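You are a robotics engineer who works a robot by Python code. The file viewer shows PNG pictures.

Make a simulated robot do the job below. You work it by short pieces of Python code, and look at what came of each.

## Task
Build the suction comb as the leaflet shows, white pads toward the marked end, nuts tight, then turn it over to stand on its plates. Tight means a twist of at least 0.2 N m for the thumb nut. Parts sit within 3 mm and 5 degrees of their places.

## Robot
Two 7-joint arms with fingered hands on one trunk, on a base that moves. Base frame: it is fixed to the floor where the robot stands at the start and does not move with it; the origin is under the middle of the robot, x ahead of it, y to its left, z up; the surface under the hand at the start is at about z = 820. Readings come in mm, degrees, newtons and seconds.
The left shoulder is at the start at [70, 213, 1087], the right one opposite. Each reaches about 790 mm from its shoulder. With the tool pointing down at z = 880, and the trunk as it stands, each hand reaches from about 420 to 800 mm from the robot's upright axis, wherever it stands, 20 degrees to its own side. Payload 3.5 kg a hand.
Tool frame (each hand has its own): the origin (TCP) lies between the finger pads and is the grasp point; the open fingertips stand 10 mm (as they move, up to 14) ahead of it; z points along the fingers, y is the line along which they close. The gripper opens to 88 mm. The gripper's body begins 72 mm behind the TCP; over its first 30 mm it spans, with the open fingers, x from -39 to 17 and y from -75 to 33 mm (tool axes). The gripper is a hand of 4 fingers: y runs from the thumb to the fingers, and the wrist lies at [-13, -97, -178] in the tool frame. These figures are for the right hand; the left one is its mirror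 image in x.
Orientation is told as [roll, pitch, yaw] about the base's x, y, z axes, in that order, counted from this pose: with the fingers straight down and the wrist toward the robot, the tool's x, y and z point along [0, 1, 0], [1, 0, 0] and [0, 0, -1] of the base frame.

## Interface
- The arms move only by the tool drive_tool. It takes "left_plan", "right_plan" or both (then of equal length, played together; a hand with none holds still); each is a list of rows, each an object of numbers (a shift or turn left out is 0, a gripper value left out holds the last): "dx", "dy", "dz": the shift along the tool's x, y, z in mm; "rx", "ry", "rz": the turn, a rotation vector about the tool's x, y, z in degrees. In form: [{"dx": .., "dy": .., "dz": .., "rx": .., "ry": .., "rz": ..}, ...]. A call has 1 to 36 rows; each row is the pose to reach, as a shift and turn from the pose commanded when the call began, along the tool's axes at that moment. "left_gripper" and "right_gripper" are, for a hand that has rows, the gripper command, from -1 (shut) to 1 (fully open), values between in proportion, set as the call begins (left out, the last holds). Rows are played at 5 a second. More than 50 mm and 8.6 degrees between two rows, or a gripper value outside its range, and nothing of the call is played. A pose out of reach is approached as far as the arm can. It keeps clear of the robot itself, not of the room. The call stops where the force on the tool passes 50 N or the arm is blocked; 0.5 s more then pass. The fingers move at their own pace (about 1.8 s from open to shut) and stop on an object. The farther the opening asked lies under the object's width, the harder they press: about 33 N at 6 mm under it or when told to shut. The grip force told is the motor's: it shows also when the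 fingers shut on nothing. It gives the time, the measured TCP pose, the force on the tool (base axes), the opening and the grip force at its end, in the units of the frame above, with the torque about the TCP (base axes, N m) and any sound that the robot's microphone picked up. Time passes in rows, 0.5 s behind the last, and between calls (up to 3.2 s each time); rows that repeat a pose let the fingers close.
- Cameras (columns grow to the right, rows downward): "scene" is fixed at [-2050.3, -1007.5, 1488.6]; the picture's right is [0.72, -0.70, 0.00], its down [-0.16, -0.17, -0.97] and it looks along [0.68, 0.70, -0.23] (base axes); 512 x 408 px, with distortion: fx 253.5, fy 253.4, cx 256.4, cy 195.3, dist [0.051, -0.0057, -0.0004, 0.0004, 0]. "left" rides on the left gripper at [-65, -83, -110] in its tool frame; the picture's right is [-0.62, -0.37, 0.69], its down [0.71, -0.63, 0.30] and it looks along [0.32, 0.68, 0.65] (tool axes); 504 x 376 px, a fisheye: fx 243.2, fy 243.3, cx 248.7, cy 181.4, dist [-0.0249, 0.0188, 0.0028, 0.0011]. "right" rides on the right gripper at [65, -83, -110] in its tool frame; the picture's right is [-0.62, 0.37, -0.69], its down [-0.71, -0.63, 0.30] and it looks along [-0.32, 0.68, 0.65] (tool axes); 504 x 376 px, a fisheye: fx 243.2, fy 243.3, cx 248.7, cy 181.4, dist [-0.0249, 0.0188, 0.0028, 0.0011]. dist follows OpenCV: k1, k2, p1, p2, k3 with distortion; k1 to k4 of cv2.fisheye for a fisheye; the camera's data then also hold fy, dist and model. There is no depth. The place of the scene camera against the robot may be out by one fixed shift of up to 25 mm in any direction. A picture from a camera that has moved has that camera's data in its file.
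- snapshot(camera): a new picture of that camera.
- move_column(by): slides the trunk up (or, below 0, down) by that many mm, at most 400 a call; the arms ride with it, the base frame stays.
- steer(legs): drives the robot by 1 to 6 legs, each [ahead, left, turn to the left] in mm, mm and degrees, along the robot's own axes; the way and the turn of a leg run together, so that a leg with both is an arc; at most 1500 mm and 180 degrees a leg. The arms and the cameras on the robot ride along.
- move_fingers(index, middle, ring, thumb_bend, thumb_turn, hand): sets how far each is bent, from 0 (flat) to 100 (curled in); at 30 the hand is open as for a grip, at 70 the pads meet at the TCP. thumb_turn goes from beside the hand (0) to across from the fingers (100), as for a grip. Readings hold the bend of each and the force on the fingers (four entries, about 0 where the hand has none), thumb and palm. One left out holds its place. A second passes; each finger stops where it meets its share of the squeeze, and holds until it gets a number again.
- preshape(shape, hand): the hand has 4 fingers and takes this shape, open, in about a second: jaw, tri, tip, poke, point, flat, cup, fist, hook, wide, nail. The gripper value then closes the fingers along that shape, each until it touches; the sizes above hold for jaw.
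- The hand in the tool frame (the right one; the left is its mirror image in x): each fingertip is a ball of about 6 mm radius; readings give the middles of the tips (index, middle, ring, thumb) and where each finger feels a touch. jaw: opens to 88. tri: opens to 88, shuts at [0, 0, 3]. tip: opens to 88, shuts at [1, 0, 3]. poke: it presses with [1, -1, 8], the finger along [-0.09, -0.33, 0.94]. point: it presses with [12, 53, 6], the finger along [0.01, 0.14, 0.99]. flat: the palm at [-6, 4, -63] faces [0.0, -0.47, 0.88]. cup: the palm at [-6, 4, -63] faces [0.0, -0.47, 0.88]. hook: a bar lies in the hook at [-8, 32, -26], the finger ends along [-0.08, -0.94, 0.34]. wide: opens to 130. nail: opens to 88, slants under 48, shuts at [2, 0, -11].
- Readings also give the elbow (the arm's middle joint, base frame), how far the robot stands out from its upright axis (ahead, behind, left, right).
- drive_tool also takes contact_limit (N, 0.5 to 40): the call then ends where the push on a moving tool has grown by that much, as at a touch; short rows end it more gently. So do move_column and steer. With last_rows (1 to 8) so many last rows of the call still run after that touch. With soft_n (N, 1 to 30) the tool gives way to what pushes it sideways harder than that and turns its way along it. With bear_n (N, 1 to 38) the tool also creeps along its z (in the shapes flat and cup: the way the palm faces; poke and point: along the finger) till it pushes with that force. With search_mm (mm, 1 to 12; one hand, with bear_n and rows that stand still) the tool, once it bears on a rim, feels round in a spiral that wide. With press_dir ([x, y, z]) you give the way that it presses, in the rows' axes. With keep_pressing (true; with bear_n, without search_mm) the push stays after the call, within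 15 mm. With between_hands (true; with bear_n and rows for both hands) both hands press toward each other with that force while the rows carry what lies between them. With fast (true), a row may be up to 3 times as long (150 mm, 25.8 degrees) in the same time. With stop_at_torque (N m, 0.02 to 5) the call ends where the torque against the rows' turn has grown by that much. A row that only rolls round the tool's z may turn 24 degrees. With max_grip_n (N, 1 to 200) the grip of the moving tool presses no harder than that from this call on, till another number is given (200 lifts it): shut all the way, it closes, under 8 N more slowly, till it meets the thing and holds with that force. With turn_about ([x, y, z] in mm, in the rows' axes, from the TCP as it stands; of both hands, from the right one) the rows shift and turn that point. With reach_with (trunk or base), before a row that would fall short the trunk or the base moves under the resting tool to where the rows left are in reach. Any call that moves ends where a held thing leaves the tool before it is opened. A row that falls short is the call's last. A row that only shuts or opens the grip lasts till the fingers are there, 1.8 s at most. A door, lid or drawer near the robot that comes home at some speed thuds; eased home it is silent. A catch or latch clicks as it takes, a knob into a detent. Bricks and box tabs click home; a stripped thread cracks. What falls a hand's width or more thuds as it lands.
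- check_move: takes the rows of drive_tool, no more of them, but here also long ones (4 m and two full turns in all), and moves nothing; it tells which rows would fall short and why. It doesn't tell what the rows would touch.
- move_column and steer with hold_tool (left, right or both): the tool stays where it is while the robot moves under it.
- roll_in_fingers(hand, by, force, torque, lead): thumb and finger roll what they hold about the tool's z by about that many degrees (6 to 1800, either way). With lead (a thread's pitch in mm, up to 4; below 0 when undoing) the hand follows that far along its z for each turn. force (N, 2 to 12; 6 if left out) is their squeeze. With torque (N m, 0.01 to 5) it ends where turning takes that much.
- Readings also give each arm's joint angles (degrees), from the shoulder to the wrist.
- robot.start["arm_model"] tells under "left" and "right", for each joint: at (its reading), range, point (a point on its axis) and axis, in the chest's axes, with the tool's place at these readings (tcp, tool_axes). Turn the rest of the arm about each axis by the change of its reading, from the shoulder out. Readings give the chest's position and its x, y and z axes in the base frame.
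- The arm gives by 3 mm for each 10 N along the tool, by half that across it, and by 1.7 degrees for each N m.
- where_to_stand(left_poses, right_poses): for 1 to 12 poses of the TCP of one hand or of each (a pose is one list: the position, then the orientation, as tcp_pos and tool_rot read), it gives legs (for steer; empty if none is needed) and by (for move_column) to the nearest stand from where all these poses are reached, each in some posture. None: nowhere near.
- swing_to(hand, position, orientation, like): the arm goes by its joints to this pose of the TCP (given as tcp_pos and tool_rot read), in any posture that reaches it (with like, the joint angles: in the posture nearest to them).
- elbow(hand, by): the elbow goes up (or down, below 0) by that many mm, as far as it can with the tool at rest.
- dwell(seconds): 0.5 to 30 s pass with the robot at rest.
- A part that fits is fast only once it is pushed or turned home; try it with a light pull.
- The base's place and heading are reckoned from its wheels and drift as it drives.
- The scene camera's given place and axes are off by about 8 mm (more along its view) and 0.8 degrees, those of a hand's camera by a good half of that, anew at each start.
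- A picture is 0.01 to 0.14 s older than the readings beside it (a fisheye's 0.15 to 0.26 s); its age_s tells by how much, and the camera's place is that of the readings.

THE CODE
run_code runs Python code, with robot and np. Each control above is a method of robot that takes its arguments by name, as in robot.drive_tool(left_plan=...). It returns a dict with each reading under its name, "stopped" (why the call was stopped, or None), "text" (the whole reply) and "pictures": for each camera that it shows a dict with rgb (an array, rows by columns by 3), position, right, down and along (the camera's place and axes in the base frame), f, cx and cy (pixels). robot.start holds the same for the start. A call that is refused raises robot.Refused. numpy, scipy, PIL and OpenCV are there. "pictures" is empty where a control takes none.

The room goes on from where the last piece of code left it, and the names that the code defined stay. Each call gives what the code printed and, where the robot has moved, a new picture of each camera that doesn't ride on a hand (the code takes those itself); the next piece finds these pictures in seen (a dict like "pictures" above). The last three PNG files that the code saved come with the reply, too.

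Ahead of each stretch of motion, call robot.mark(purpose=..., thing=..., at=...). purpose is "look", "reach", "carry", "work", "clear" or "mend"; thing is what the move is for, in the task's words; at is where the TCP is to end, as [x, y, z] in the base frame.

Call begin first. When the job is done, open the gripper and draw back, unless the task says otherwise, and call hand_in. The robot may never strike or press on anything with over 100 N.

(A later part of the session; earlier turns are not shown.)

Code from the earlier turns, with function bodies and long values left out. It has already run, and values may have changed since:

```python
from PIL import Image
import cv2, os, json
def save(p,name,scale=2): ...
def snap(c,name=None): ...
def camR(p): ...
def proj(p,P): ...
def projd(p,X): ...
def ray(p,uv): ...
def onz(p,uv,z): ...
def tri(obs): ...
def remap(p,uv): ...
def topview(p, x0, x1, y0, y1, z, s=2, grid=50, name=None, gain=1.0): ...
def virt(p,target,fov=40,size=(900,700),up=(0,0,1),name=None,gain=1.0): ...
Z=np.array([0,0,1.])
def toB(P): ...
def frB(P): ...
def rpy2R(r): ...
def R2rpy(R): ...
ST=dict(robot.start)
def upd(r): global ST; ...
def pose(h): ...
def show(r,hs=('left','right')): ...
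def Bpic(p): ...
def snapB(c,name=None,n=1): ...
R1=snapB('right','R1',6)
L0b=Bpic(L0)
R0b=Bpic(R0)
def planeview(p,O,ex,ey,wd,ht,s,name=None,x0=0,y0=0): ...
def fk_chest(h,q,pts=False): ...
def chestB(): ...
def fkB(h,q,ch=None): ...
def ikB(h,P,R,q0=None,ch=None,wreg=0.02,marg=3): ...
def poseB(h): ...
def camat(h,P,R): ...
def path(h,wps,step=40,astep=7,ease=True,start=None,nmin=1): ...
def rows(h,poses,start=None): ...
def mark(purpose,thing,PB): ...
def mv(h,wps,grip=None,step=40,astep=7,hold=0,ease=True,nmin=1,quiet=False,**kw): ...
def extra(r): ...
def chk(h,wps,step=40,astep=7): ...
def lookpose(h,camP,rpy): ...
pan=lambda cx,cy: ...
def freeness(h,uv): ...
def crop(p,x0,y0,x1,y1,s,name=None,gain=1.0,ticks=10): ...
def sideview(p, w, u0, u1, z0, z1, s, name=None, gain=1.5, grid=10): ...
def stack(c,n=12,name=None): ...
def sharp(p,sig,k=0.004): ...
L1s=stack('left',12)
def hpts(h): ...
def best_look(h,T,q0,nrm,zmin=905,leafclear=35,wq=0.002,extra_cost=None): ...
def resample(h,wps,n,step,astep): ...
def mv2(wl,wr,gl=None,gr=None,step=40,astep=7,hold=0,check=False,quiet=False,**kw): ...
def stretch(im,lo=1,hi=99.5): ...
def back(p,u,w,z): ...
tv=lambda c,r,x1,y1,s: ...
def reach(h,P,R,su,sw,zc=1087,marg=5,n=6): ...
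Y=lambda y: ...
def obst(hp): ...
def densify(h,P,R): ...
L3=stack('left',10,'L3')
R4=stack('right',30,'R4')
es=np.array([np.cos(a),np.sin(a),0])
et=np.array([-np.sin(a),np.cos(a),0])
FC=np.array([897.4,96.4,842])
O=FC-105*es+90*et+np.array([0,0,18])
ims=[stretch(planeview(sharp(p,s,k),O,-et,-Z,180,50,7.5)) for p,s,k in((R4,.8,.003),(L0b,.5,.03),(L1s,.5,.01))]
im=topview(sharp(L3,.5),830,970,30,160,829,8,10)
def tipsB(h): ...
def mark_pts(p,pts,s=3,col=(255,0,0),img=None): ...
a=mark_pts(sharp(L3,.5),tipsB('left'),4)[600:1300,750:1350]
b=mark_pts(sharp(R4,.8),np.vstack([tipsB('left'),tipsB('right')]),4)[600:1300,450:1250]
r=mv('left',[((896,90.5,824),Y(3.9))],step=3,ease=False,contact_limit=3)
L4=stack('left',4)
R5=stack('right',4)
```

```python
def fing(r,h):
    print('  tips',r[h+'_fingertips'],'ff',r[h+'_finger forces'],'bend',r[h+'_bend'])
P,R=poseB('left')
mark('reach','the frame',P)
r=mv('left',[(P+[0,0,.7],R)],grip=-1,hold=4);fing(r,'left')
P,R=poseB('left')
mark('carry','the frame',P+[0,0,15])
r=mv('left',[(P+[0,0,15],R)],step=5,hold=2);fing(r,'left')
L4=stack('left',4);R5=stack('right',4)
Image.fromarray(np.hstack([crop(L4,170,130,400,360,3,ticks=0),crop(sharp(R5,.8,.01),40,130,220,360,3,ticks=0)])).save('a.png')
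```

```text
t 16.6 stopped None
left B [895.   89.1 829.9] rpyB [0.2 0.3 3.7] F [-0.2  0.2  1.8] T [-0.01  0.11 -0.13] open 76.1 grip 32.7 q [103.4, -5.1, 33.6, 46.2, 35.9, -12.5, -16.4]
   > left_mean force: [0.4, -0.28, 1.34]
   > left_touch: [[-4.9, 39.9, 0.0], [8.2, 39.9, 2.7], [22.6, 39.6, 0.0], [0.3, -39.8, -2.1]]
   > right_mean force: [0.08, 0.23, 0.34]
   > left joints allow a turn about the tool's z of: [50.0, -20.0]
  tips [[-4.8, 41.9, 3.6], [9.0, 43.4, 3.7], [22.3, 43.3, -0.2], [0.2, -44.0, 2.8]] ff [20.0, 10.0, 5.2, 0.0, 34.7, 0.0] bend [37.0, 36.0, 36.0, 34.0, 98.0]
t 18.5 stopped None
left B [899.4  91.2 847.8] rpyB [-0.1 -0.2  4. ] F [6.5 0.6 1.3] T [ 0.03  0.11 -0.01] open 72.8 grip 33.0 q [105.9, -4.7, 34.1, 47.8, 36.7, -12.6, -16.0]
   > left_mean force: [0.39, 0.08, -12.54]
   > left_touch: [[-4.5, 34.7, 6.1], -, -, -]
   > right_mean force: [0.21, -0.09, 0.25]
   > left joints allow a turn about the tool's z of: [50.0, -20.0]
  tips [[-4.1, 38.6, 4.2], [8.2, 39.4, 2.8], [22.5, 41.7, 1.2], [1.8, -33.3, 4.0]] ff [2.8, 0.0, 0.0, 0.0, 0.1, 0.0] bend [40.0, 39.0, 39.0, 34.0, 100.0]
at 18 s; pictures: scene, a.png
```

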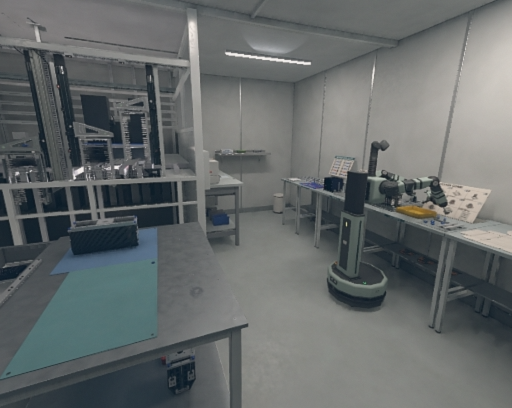

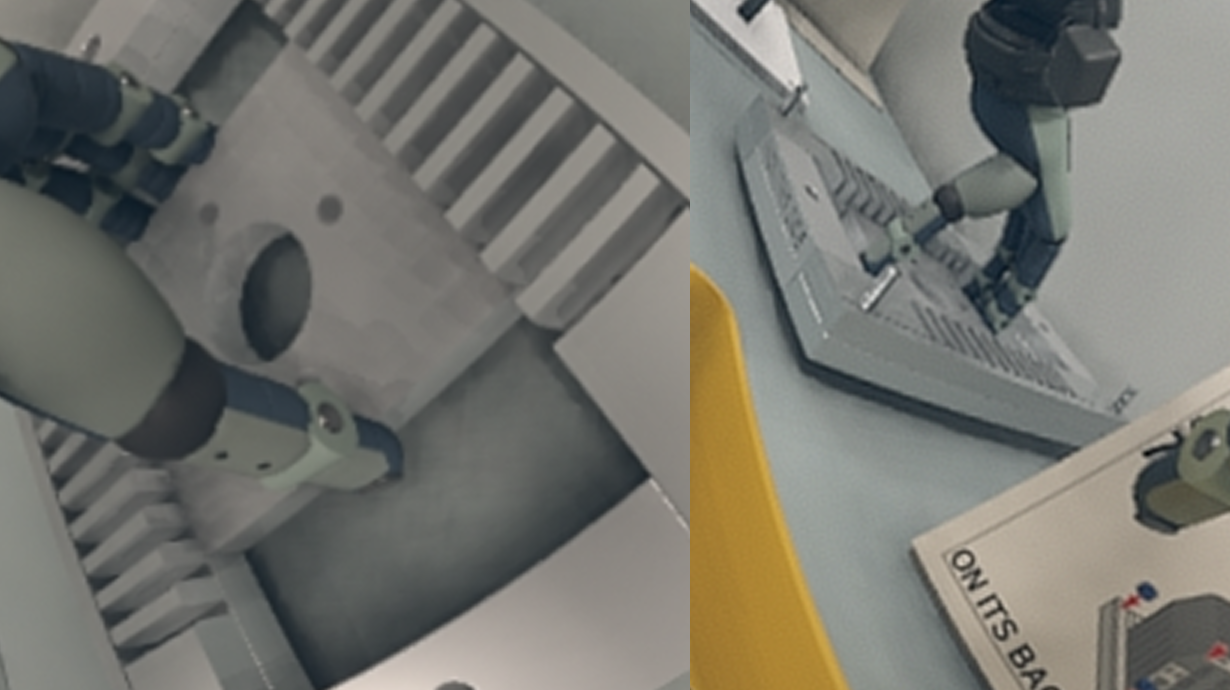

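```python
print(r['text'][-900:])
r=robot.snapshot(camera='left');print(r['text'][:900]);upd({k:v for k,v in r.items() if k!='pictures'})
L4=stack('left',6);R5=stack('right',6)
Image.fromarray(np.hstack([crop(L4,170,130,400,360,3,ticks=0),crop(sharp(R5,.8,.01),40,130,220,360,3,ticks=0)])).save('a.png')
topview(sharp(L4,.5,.01),780,1020,0,200,842,4,50,'b.png');
```

```text
, -16.0]
left_elbow: [580.6, -36.5, 1147.3]
right_tcp_pos: [690.0, -401.5, 958.0]
right_tool_rot: [0.0, -57.8, 32.7]
right_wrist_force: [1.7, -0.4, -0.1]
right_mean force: [0.21, -0.09, 0.25]
right_torque: [-0.05, 0.02, -0.01]
right_opening: 87.7
right_finger_force: 0.1
right_shape: jaw
right_bend: [30.0, 30.0, 30.0, 30.0, 97.0]
right_finger forces: [0.1, 0.0, 0.0, 0.0, 0.0, 0.1]
right_fingertips: [[4.3, 49.3, 2.3], [-8.1, 50.4, 3.2], [-23.4, 50.4, 0.0], [0.0, -50.1, 1.5]]
right_joint angles: [110.5, 25.0, 0.9, 82.3, -81.1, 8.1, -64.7]
right_elbow: [357.0, -496.4, 1155.5]
left joints allow a turn about the tool's z of: [50.0, -20.0]
trunk travel left (down, up): [-652.0, 188.0]
robot x, y, heading: [181.1, -58.7, -22.6]
stands out: [768.0, 265.0, 271.0, 413.0]
chest position: [189.2, -62.7, 1087.8]
chest axes: [[0.9228, -0.3852, -0.0066], [0.3852, 0.9228, 0.0007], [0.0058, -0.0032, 1.0]]
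taken
at 18 s; pictures: a.png, b.png
```

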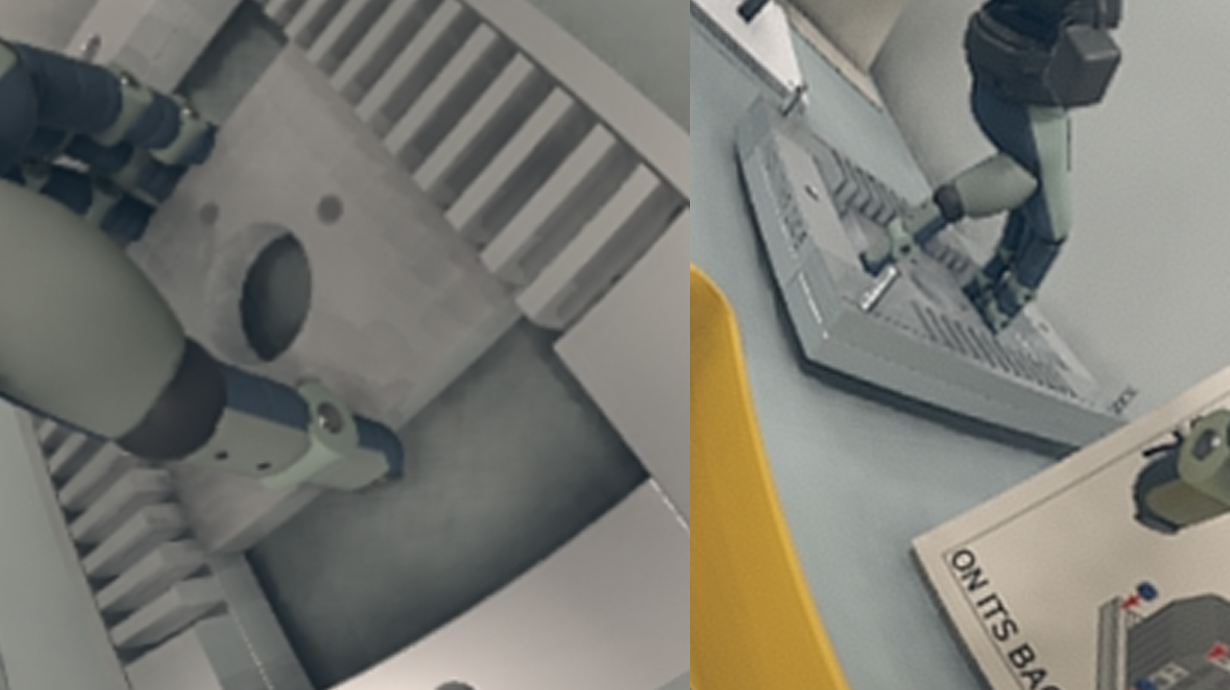

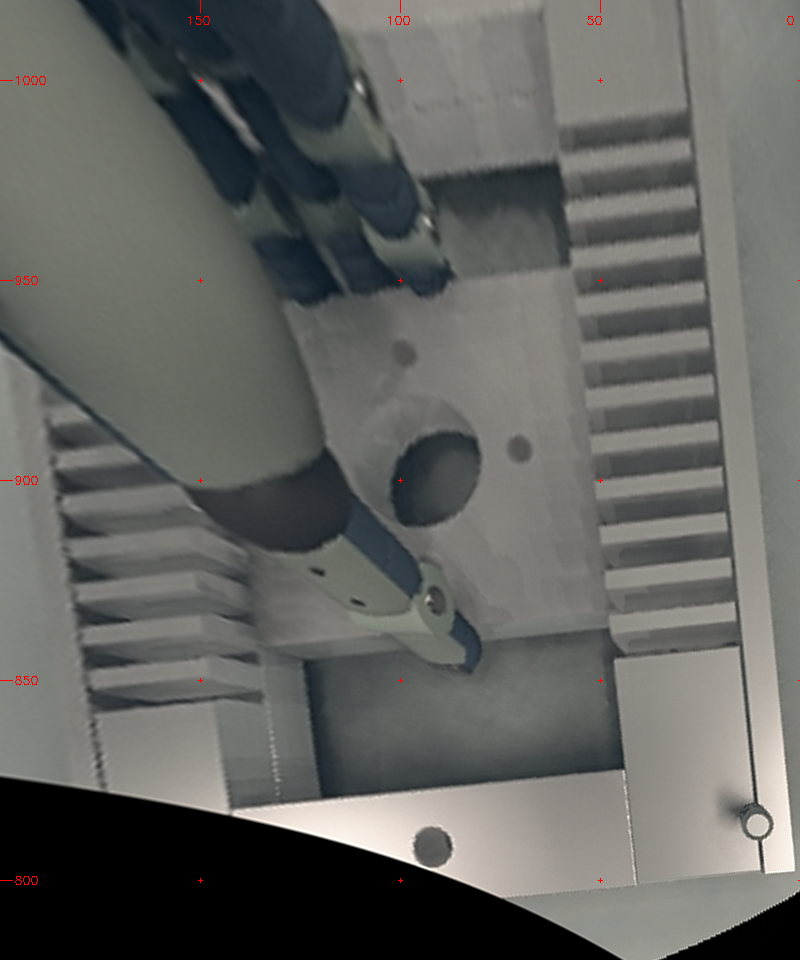

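```python
mark('mend','the frame',poseB('left')[0])
r=upd(robot.dwell(seconds=0.5));show(r,('left',));extra(r);fing(r,'left')
L4=stack('left',6);R5=stack('right',6)
Image.fromarray(np.hstack([crop(L4,170,130,400,360,3,ticks=0),crop(sharp(R5,.8,.01),40,130,220,360,3,ticks=0)])).save('a.png')
topview(sharp(L4,.5,.01),780,1020,0,200,842,4,50,'b.png');
```

```text
t 19.0 stopped None
left B [896.9  91.4 844.3] rpyB [0.2 0.1 3.9] F [ 0.8 -0.2 -0.2] T [-0.01 -0.01  0.01] open 14.6 grip 0.0 q [105.3, -5.0, 33.8, 47.0, 36.7, -13.2, -16.1]
   > left_mean force: [0.2, -0.2, 0.32]
   > right_mean force: [0.19, -0.11, 0.06]
  tips [[-5.5, 9.8, 2.7], [9.5, 18.0, 2.0], [22.4, 32.6, 0.2], [1.2, 1.4, -1.6]] ff [0.0, 0.0, 0.1, 0.0, 0.0, 0.0] bend [67.0, 60.0, 45.0, 77.0, 100.0]
at 19 s; pictures: scene, a.png, b.png
```

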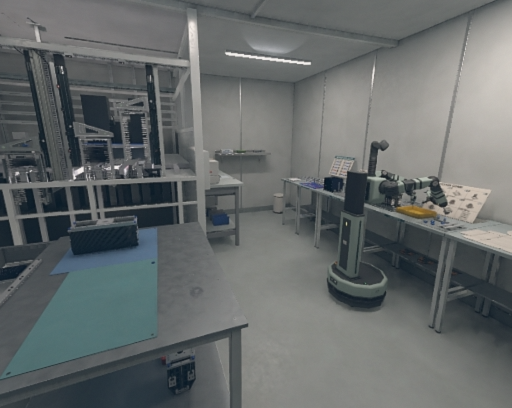

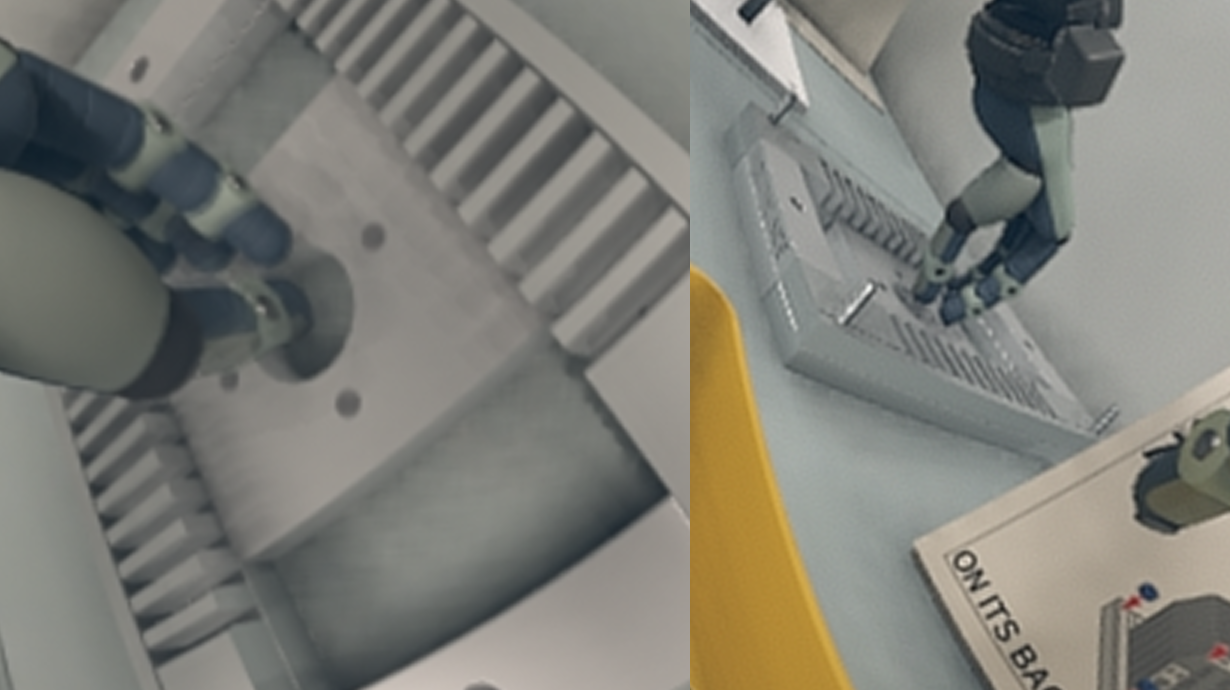

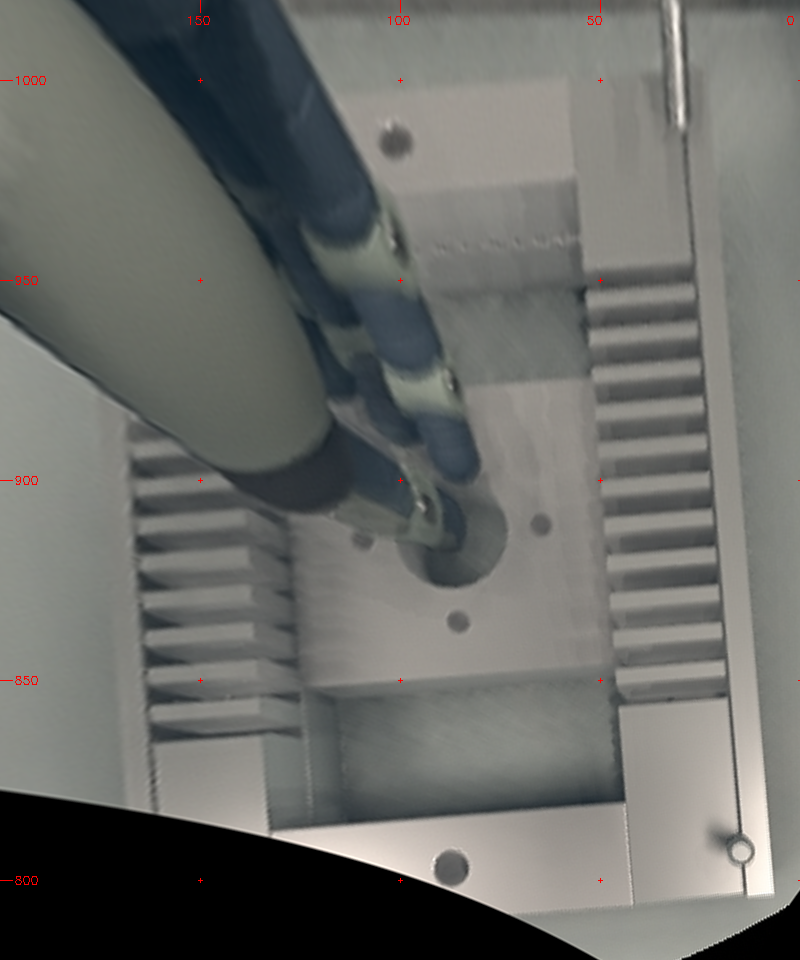

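```python
mark('look','the mark on the frame',(768,130,880))
r=mv('left',[((890,93,880),Y(4)),((768,130,882),Y(4))],grip=1,step=35)
L5=stack('left',20,'L5')
O=np.array([894,93,842])-105*es+90*et+np.array([0,0,18])
im=stretch(planeview(sharp(L5,.55,.003),O,-et,-Z,180,50,7.5))
Image.fromarray(np.vstack([im,im[::-1,::-1]])).save('a.png')
save(sharp(L5,.5),'b.png')
```

```text
t 21.4 stopped None
left B [766.4 129.9 882.6] rpyB [0.1 0.1 3.9] F [ 0.  -0.1  0.2] T [-0.02 -0.01 -0.01] open 81.6 grip 0.1 q [127.2, 13.7, 40.3, 100.0, 43.4, 7.8, -3.5]
   > left joints allow a turn about the tool's z of: [150.0, -70.0]
at 24 s; pictures: scene, a.png, b.png
```

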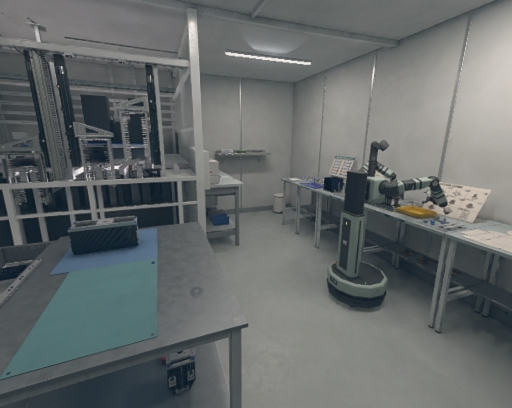

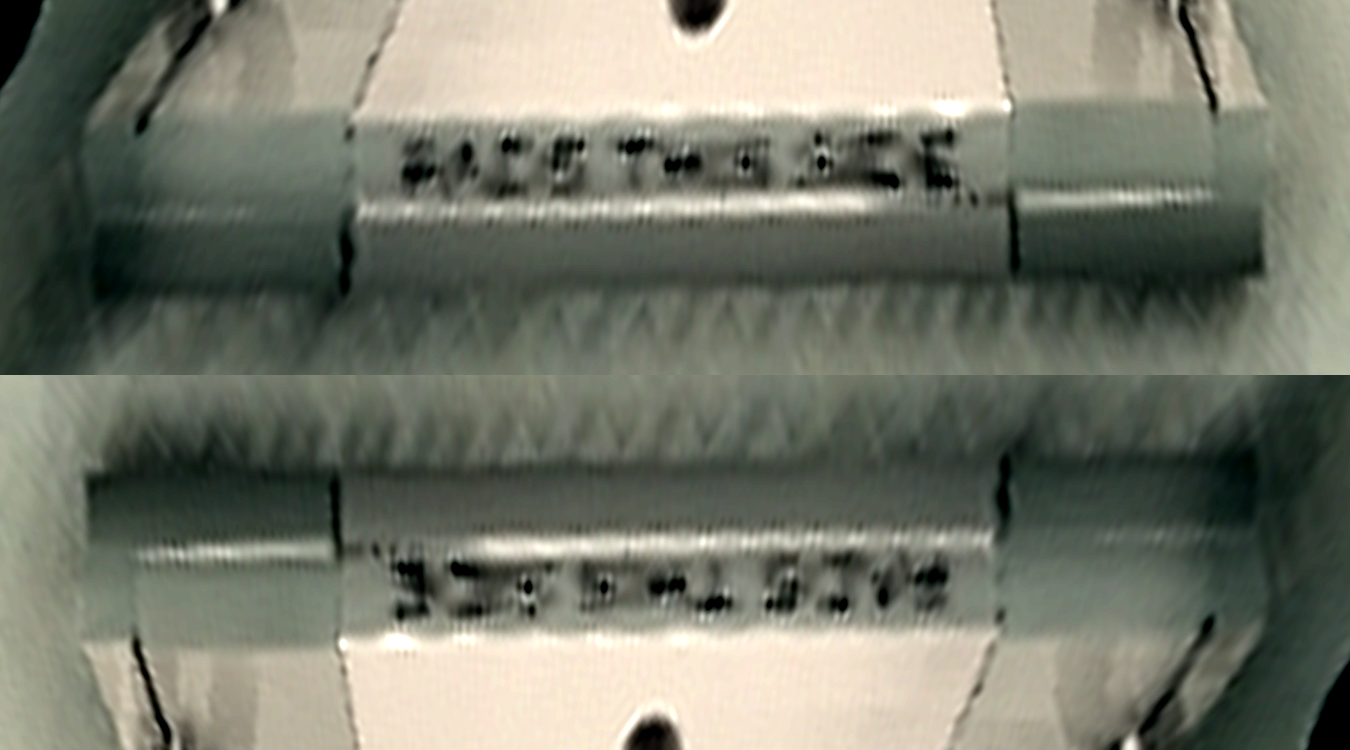

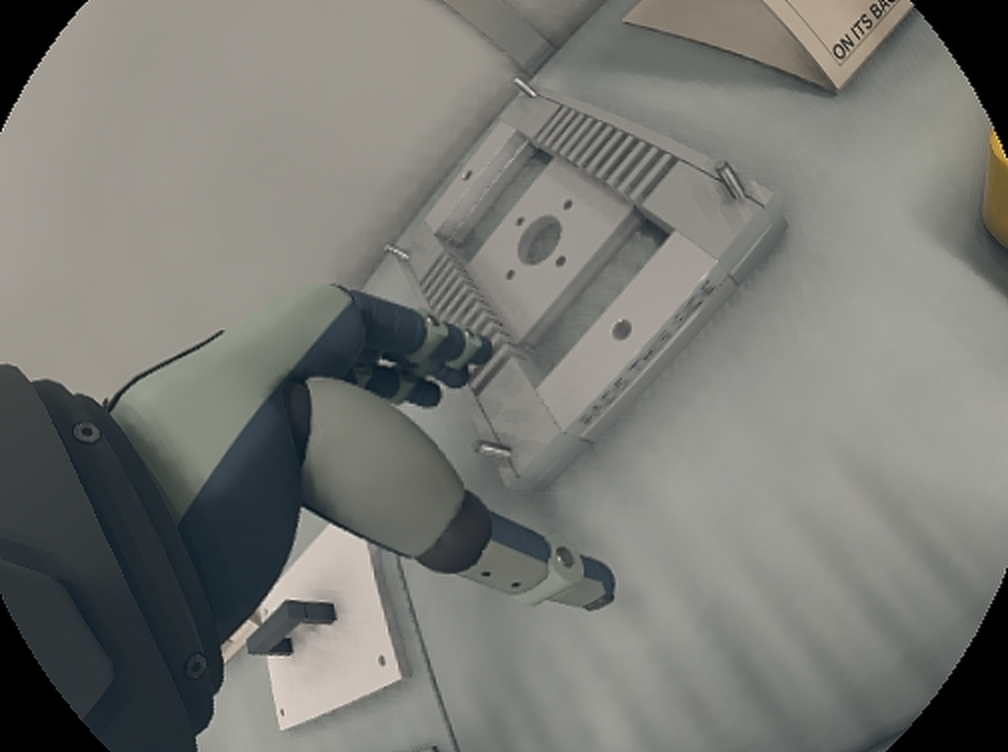

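```python
for uc,wc in((772,125),(772,105),(765,110)):
    print(uc,wc)
    for nm,h,P,R,su,sw in(('fitfar','right',(uc+92,wc,866),Y(30),196,13),('fitfar','right',(uc+92,wc,866),Y(45),196,13),('fitnear','right',(uc-92,wc,866),Y(110),196,13),('fitnear','right',(uc-92,wc,866),Y(120),196,13),
        ('barR','right',(uc+78,wc-73,850),Y(90),250,-25),('barL','left',(uc+78,wc+73,850),Y(-90),250,-25),('barR','right',(uc+78,wc-73,850),Y(90),196,13),('barL','left',(uc+78,wc+73,850),Y(-90),196,13),('pick11','right',(563,238,968),Y(90),196,13),('pick11up','right',(563,238,1130),Y(90),196,13)):
        q,e=reach(h,P,R,su,sw,1087,marg=3);print('  ',nm,su,R2rpy(R)[2].round(),q.round(),round(e))
```

```text
772 125
   fitfar 196 30.0 [100. -20.  41.  30.  29. -25. -39.] 11
   fitfar 196 45.0 [ 97. -20.  28.  24.   9. -38. -37.] 8
   fitnear 196 110.0 [114. -20.   6.  58. -54. -39. -48.] 0
   fitnear 196 120.0 [106. -19.   8.  43. -62. -50. -46.] 0
   barR 250 90.0 [ 92. -12.  22.  21. -31. -60. -50.] 0
   barL 250 -90.0 [ 106.   25.   29.   50.   -4.  -67. -100.] 0
   barR 196 90.0 [ 89. -11.  37.  11.  -0. -69. -82.] 24
   barL 196 -90.0 [ 89.  10.  37.  11.   0. -83. -99.] 11
   pick11 196 90.0 [143. -20.  45.  87. -13. -26. -37.] 0
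   pick11up 196 90.0 [155. -20.  38.  67. -39. -47. -11.] 0
772 105
   fitfar 196 30.0 [101. -20.  31.  31.  21. -30. -31.] 0
   fitfar 196 45.0 [ 96. -20.   7.  21. -14. -40. -13.] 0
   fitnear 196 110.0 [115. -20.   1.  60. -59. -36. -47.] 0
   fitnear 196 120.0 [106. -20.  -1.  42. -72. -44. -41.] 0
   barR 250 90.0 [ 94. -10.  17.  23. -39. -57. -44.] 0
   barL 250 -90.0 [106.  23.  29.  52.  -5. -64. -97.] 0
   barR 196 90.0 [ 89.  -9.  37.  11.  -0. -70. -84.] 21
   barL 196 -90.0 [ 89.   8.  37.  11.   0. -82. -97.] 10
   pick11 196 90.0 [143. -20.  45.  87. -13. -26. -37.] 0
   pick11up 196 90.0 [155. -20.  38.  67. -39. -47. -11.] 0
765 110
   fitfar 196 30.0 [104. -20.  29.  36.  19. -28. -27.] 0
   fitfar 196 45.0 [101. -20.  11.  30. -10. -36. -17.] 0
   fitnear 196 110.0 [117. -20.   4.  64. -56. -36. -49.] 0
   fitnear 196 120.0 [110. -20.   2.  50. -66. -44. -47.] 0
   barR 250 90.0 [ 95. -11.  12.  25. -45. -53. -39.] 0
   barL 250 -90.0 [108.  24.  27.  55.  -6. -63. -96.] 0
   barR 196 90.0 [ 89. -10.  37.  11.  -0. -70. -83.] 16
   barL 196 -90.0 [ 89.   8.  37.  11.  -0. -82. -98.] 4
   pick11 196 90.0 [143. -20.  45.  87. -13. -26. -37.] 0
   pick11up 196 90.0 [155. -20.  38.  67. -39. -47. -11.] 0
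at 24 s; pictures: none, as the robot has not moved
```

```python
def blob(p,P,z,rad=8,dark=True,s=8,thr=.5):
    """centroid of a dark (or bright) round spot near P on the level z"""
    c=np.array(P[:2],float)
    for it in range(3):
        im=topview(p,c[0]-rad,c[0]+rad,c[1]-rad,c[1]+rad,z,s,0).astype(float).mean(2)
        n=im.shape[0];yy,xx=np.mgrid[:im.shape[0],:im.shape[1]];rr=np.hypot(yy-n/2,xx-n/2)/s
        bg=np.median(im[(rr>rad*.8)&(rr<rad)]);d=(bg-im) if dark else (im-bg);d[rr>rad*.85]=0
        top=np.percentile(d[rr<rad*.5],70);m=np.clip((d/top-thr)*4+.5,0,1)
        c=np.array([c[0]+rad-(m*yy).sum()/m.sum()/s,c[1]+rad-(m*xx).sum()/m.sum()/s])
    return c,2*np.sqrt(m.sum()/np.pi)/s
for P in((803,87),(987,100)): print(blob(L5,P,842))
print(blob(L5,(895,93),830,21))
print(tri([(R1,back(R1,650,-347,825)),(R0b,h(442,503))]) if callable(h) else tri([(R1,back(R1,650,-347,825)),(R0b,(442/2-.25,503/2-.25))]))
wl=[((880,95,880),Y(3.9)),((895,92,860),Y(3.9))]
wr=[((700,-250,985),rpy2R((0,-28,28))),((625,-362,925),Y(0))]
mv2(wl,wr,check=True)
```

```text
(array([803.59061394,  86.42541274]), np.float64(8.095854752491775))
(array([984.90105473, 100.53987864]), np.float64(7.8069765476936395))
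(array([895.08488134,  93.70881662]), np.float64(30.132842606259846))
(array([ 629.45789999, -352.45674201,  857.46610006]), [array([ 0.2, -0.2]), array([-0.2,  0.1])])
every row is in reach
left fingertips at the last pose, as now bent (base frame): [[907.0, -274.0, 857.0], [914.0, -262.0, 857.0], [919.0, -249.0, 860.0], [816.0, -239.0, 859.0]]
right fingertips at the last pose, as now bent (base frame): [[488.0, -587.0, 924.0], [484.0, -600.0, 923.0], [478.0, -613.0, 926.0], [394.0, -554.0, 925.0]]
at 26 s; pictures: scene
```

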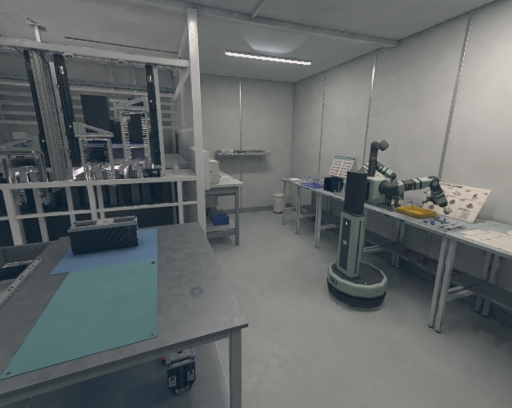

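```python
wl=[((880,92,880),Y(4.4)),((895.3,91,856),Y(4.4))]
mark('reach','the frame and the first fitting',(895,91,830))
r=mv2(wl,wr,gl=1,gr=0.0,step=42)
R6=stack('right',12,'R6')
r=mv('left',[((895.3,91,831),Y(4.4))],step=6,contact_limit=5)
P,R=poseB('left')
r=mv('left',[((895.3,91,830.6),Y(4.4))],grip=-1,hold=3,max_grip_n=16);fing(r,'left')
save(sharp(R6,.8),'a.png')
topview(sharp(R6,.8),420,700,-560,-300,825,4,50,'b.png');
```

```text
t 29.0 stopped None
left B [894.9  91.4 856.2] rpyB [ 0.  -0.2  4.4] F [ 0.7 -0.2 -0.3] T [-0.04  0.    0.  ] open 81.6 grip 0.0 q [106.9, -4.8, 34.3, 48.1, 37.6, -13.4, -15.6]
right B [ 625.7 -363.   925.9] rpyB [-0.2 -0.1 -0. ] F [ 0.9 -0.9  1. ] T [ 0.02 -0.    0.03] open 43.5 grip 0.1 q [152.2, 6.0, -43.9, 125.5, -36.7, 3.3, -29.5]
   > left joints allow a turn about the tool's z of: [60.0, -20.0]
   > right joints allow a turn about the tool's z of: [40.0, -170.0]
t 32.1 stopped None
left B [896.3  89.8 831.1] rpyB [-0.3  0.1  4.4] F [-1.2 -0.2  0.9] T [-0.01 -0.02  0.01] open 81.6 grip 0.0 q [103.3, -5.3, 33.4, 45.7, 35.9, -12.6, -15.4]
   > left_touch: [-, -, -, [-1.0, -43.8, -0.7]]
   > left joints allow a turn about the tool's z of: [50.0, -20.0]
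t 33.5 stopped None
left B [894.9  90.2 831.8] rpyB [0.1 0.1 4.3] F [-1.1 -1.   0.5] T [-0.04  0.08 -0.08] open 77.8 grip 16.3 q [103.6, -5.2, 33.3, 46.7, 36.0, -12.0, -15.4]
   > left_mean force: [0.39, -0.66, 0.68]
   > left_touch: [[-4.6, 38.0, -0.8], [8.9, 37.8, 3.1], [23.1, 37.5, -0.3], [0.1, -41.8, -1.3]]
   > right_mean force: [-0.24, 0.16, 0.09]
   > left joints allow a turn about the tool's z of: [50.0, -20.0]
  tips [[-5.2, 42.8, 4.2], [9.0, 41.9, 3.4], [24.2, 43.1, 0.3], [-0.3, -46.0, 1.4]] ff [6.7, 4.2, 2.9, 0.0, 14.6, 0.0] bend [35.0, 37.0, 37.0, 34.0, 98.0]
at 33 s; pictures: scene, a.png, b.png
```

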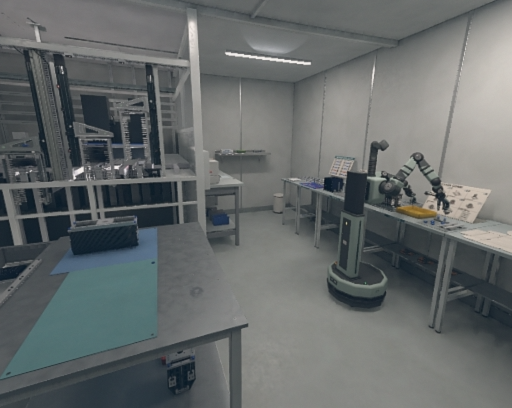

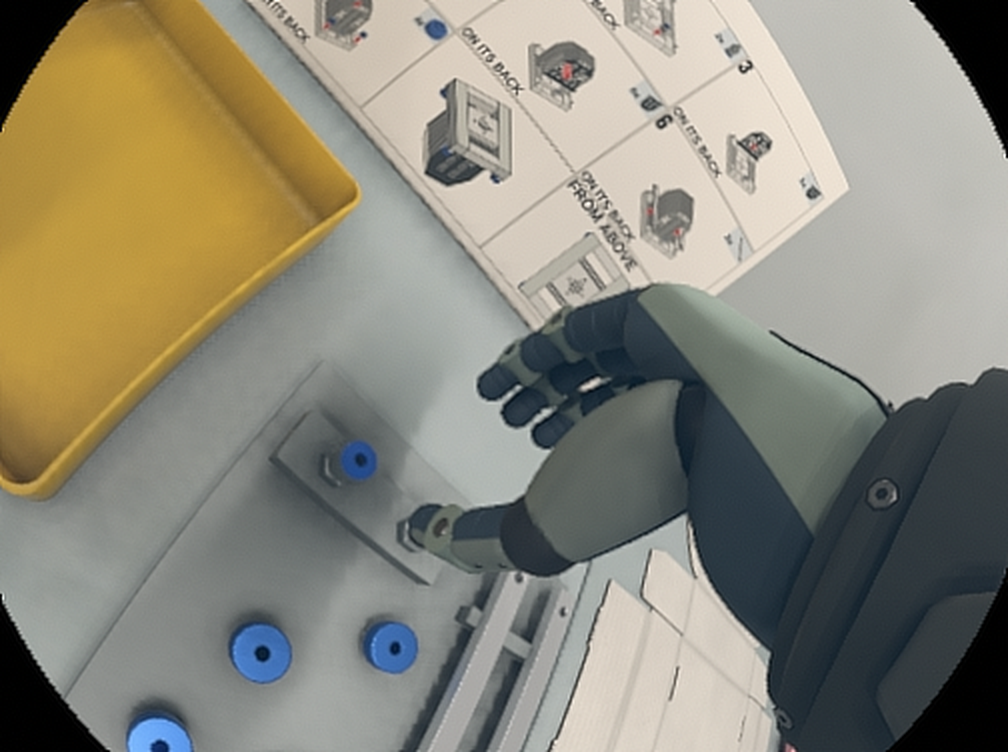

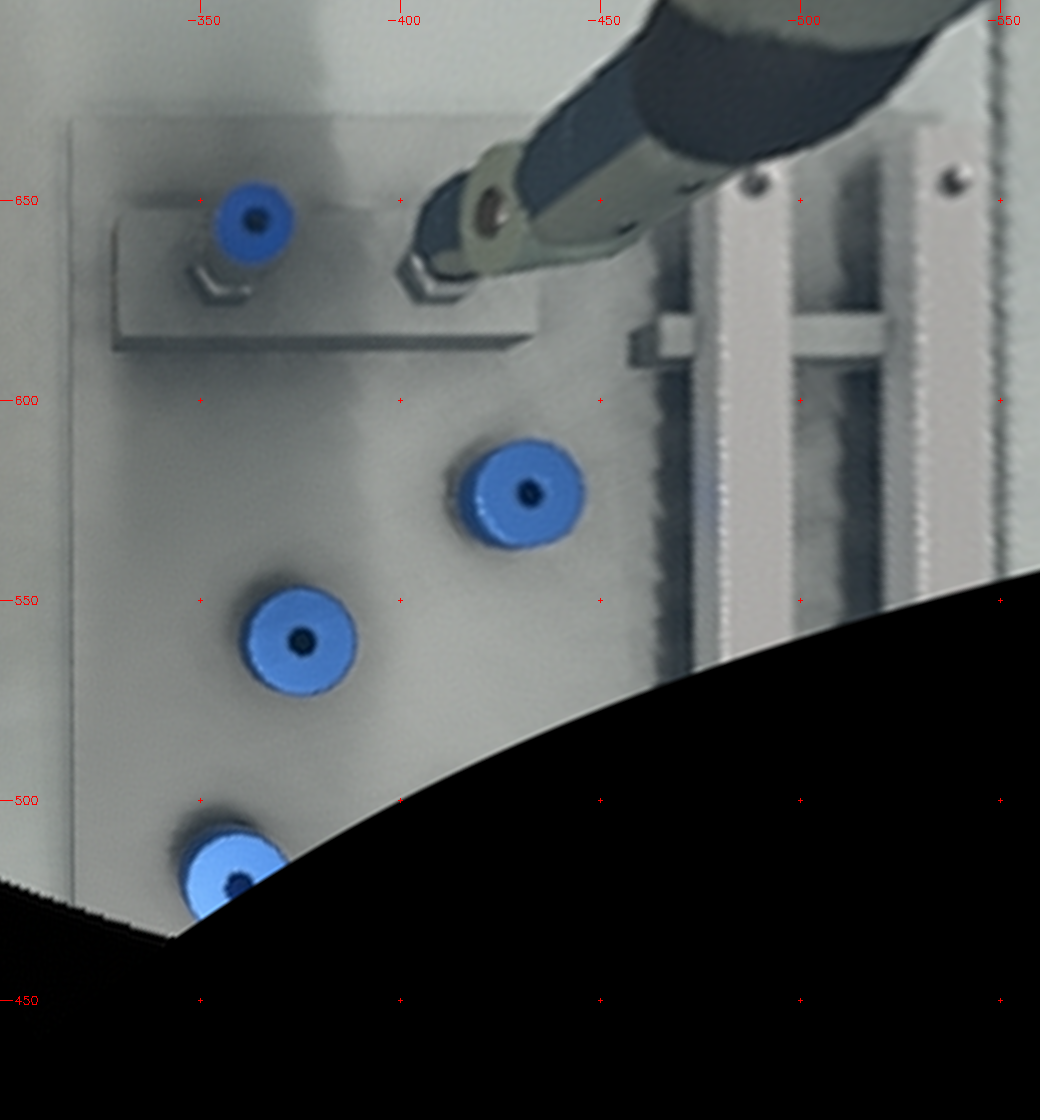

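```python
mark('carry','the frame',(769,107,831))
r=mv('left',[((768.5,107,830.8),Y(0))],step=14,hold=2);fing(r,'left')
L6=stack('left',8,'L6')
topview(sharp(L6,.5,.01),650,890,10,210,842,4.5,50,'a.png');
crop(sharp(R6,.8),130,190,240,300,9,'b.png',1.3);
```

```text
t 36.2 stopped None
left B [771.4 105.8 832.3] rpyB [ 0.1 -0.4  0.4] F [ 6.1 -2.7  3.2] T [0.01 0.01 0.08] open 78.3 grip 15.6 q [119.4, 9.8, 38.5, 96.4, 38.4, 13.1, -5.3]
   > left_mean force: [5.82, -3.09, 2.93]
   > left_touch: [[-4.9, 39.7, -1.6], [9.4, 41.2, 3.1], [22.5, 40.4, -0.5], [-0.1, -39.9, -0.9]]
   > right_mean force: [-0.15, 0.07, 0.17]
   > left joints allow a turn about the tool's z of: [130.0, -70.0]
  tips [[-4.8, 44.6, 4.6], [10.2, 43.8, 3.5], [23.0, 43.0, 0.2], [1.0, -45.2, 3.4]] ff [8.5, 6.8, 3.6, 0.0, 13.1, 0.0] bend [35.0, 36.0, 36.0, 33.0, 99.0]
at 36 s; pictures: scene, a.png, b.png
```

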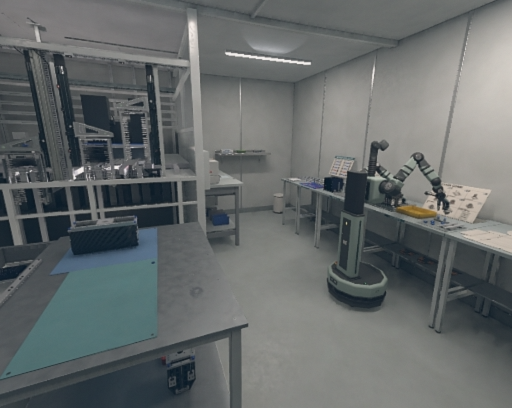

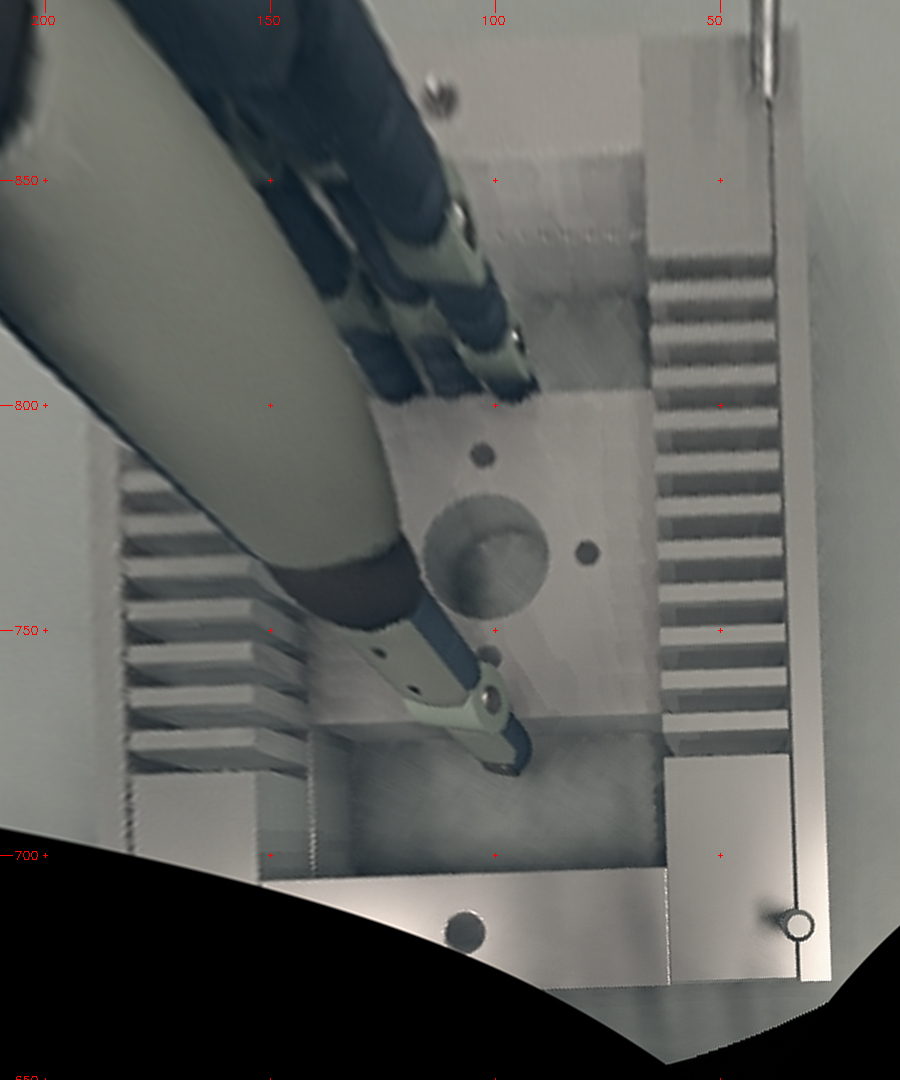

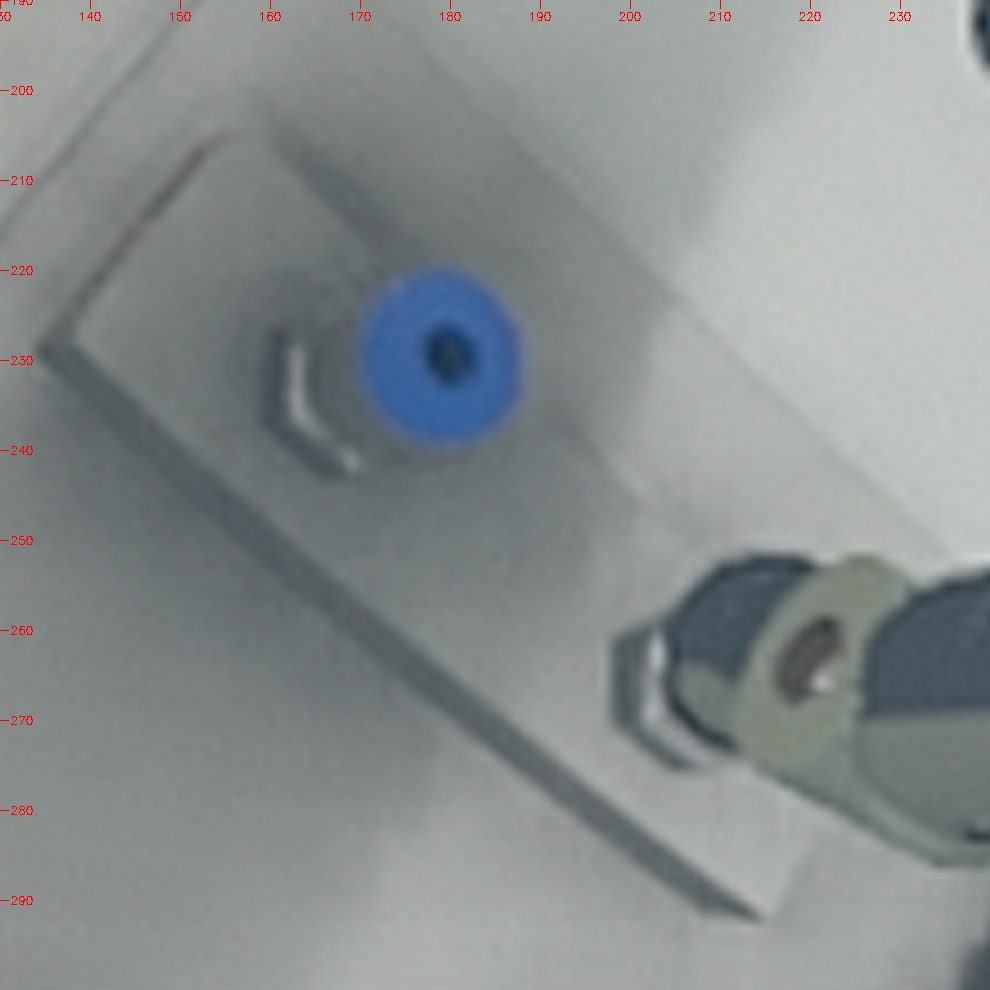

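```python
mark('clear','the frame',(800,265,985))
P,R=poseB('left')
r=mv('left',[(P+[-1,0,0],R)],grip=1,hold=1,quiet=True,max_grip_n=200)
r=mv('left',[(P+[-1,0,45],R),((775,170,950),Y(-28)),((800,265,985),Y(-62))],step=40);fing(r,'left')
L7=stack('left',12,'L7');save(sharp(L7,.5),'a.png')
for z in(852,855,857.5,860): print(z,onz(R6,(179.9,229.5),z).round(1))
print(tri([(R1,back(R1,650,-347,825)),(R6,(179.9,229.5))]))
Image.fromarray(np.hstack([topview(sharp(R6,.8),605,655,-380,-330,z,9,10) for z in(833,839,857)])).save('b.png')
```

```text
t 46.3 stopped None
left B [801.6 265.  984.2] rpyB [ -0.4   0.  -62.2] F [-0.   0.6 -0.2] T [-0.02  0.02 -0.03] open 82.1 grip 0.2 q [129.6, 31.5, 24.7, 66.2, 5.9, -55.5, -78.5]
   > left joints allow a turn about the tool's z of: [40.0, -140.0]
  tips [[-5.3, 48.2, 1.5], [9.7, 48.9, 2.7], [23.5, 51.4, -0.1], [-0.1, -49.9, 0.7]] ff [0.0, 0.1, 0.1, 0.0, 0.0, 0.1] bend [30.0, 30.0, 30.0, 34.0, 97.0]
852 [ 631.8 -355.3  852. ]
855 [ 630.4 -354.3  855. ]
857.5 [ 629.2 -353.5  857.5]
860 [ 627.9 -352.7  860. ]
(array([ 628.08096633, -352.88687318,  859.23512001]), [array([ 0.1, -0.1]), array([-0.2,  0.1])])
at 46 s; pictures: scene, a.png, b.png
```

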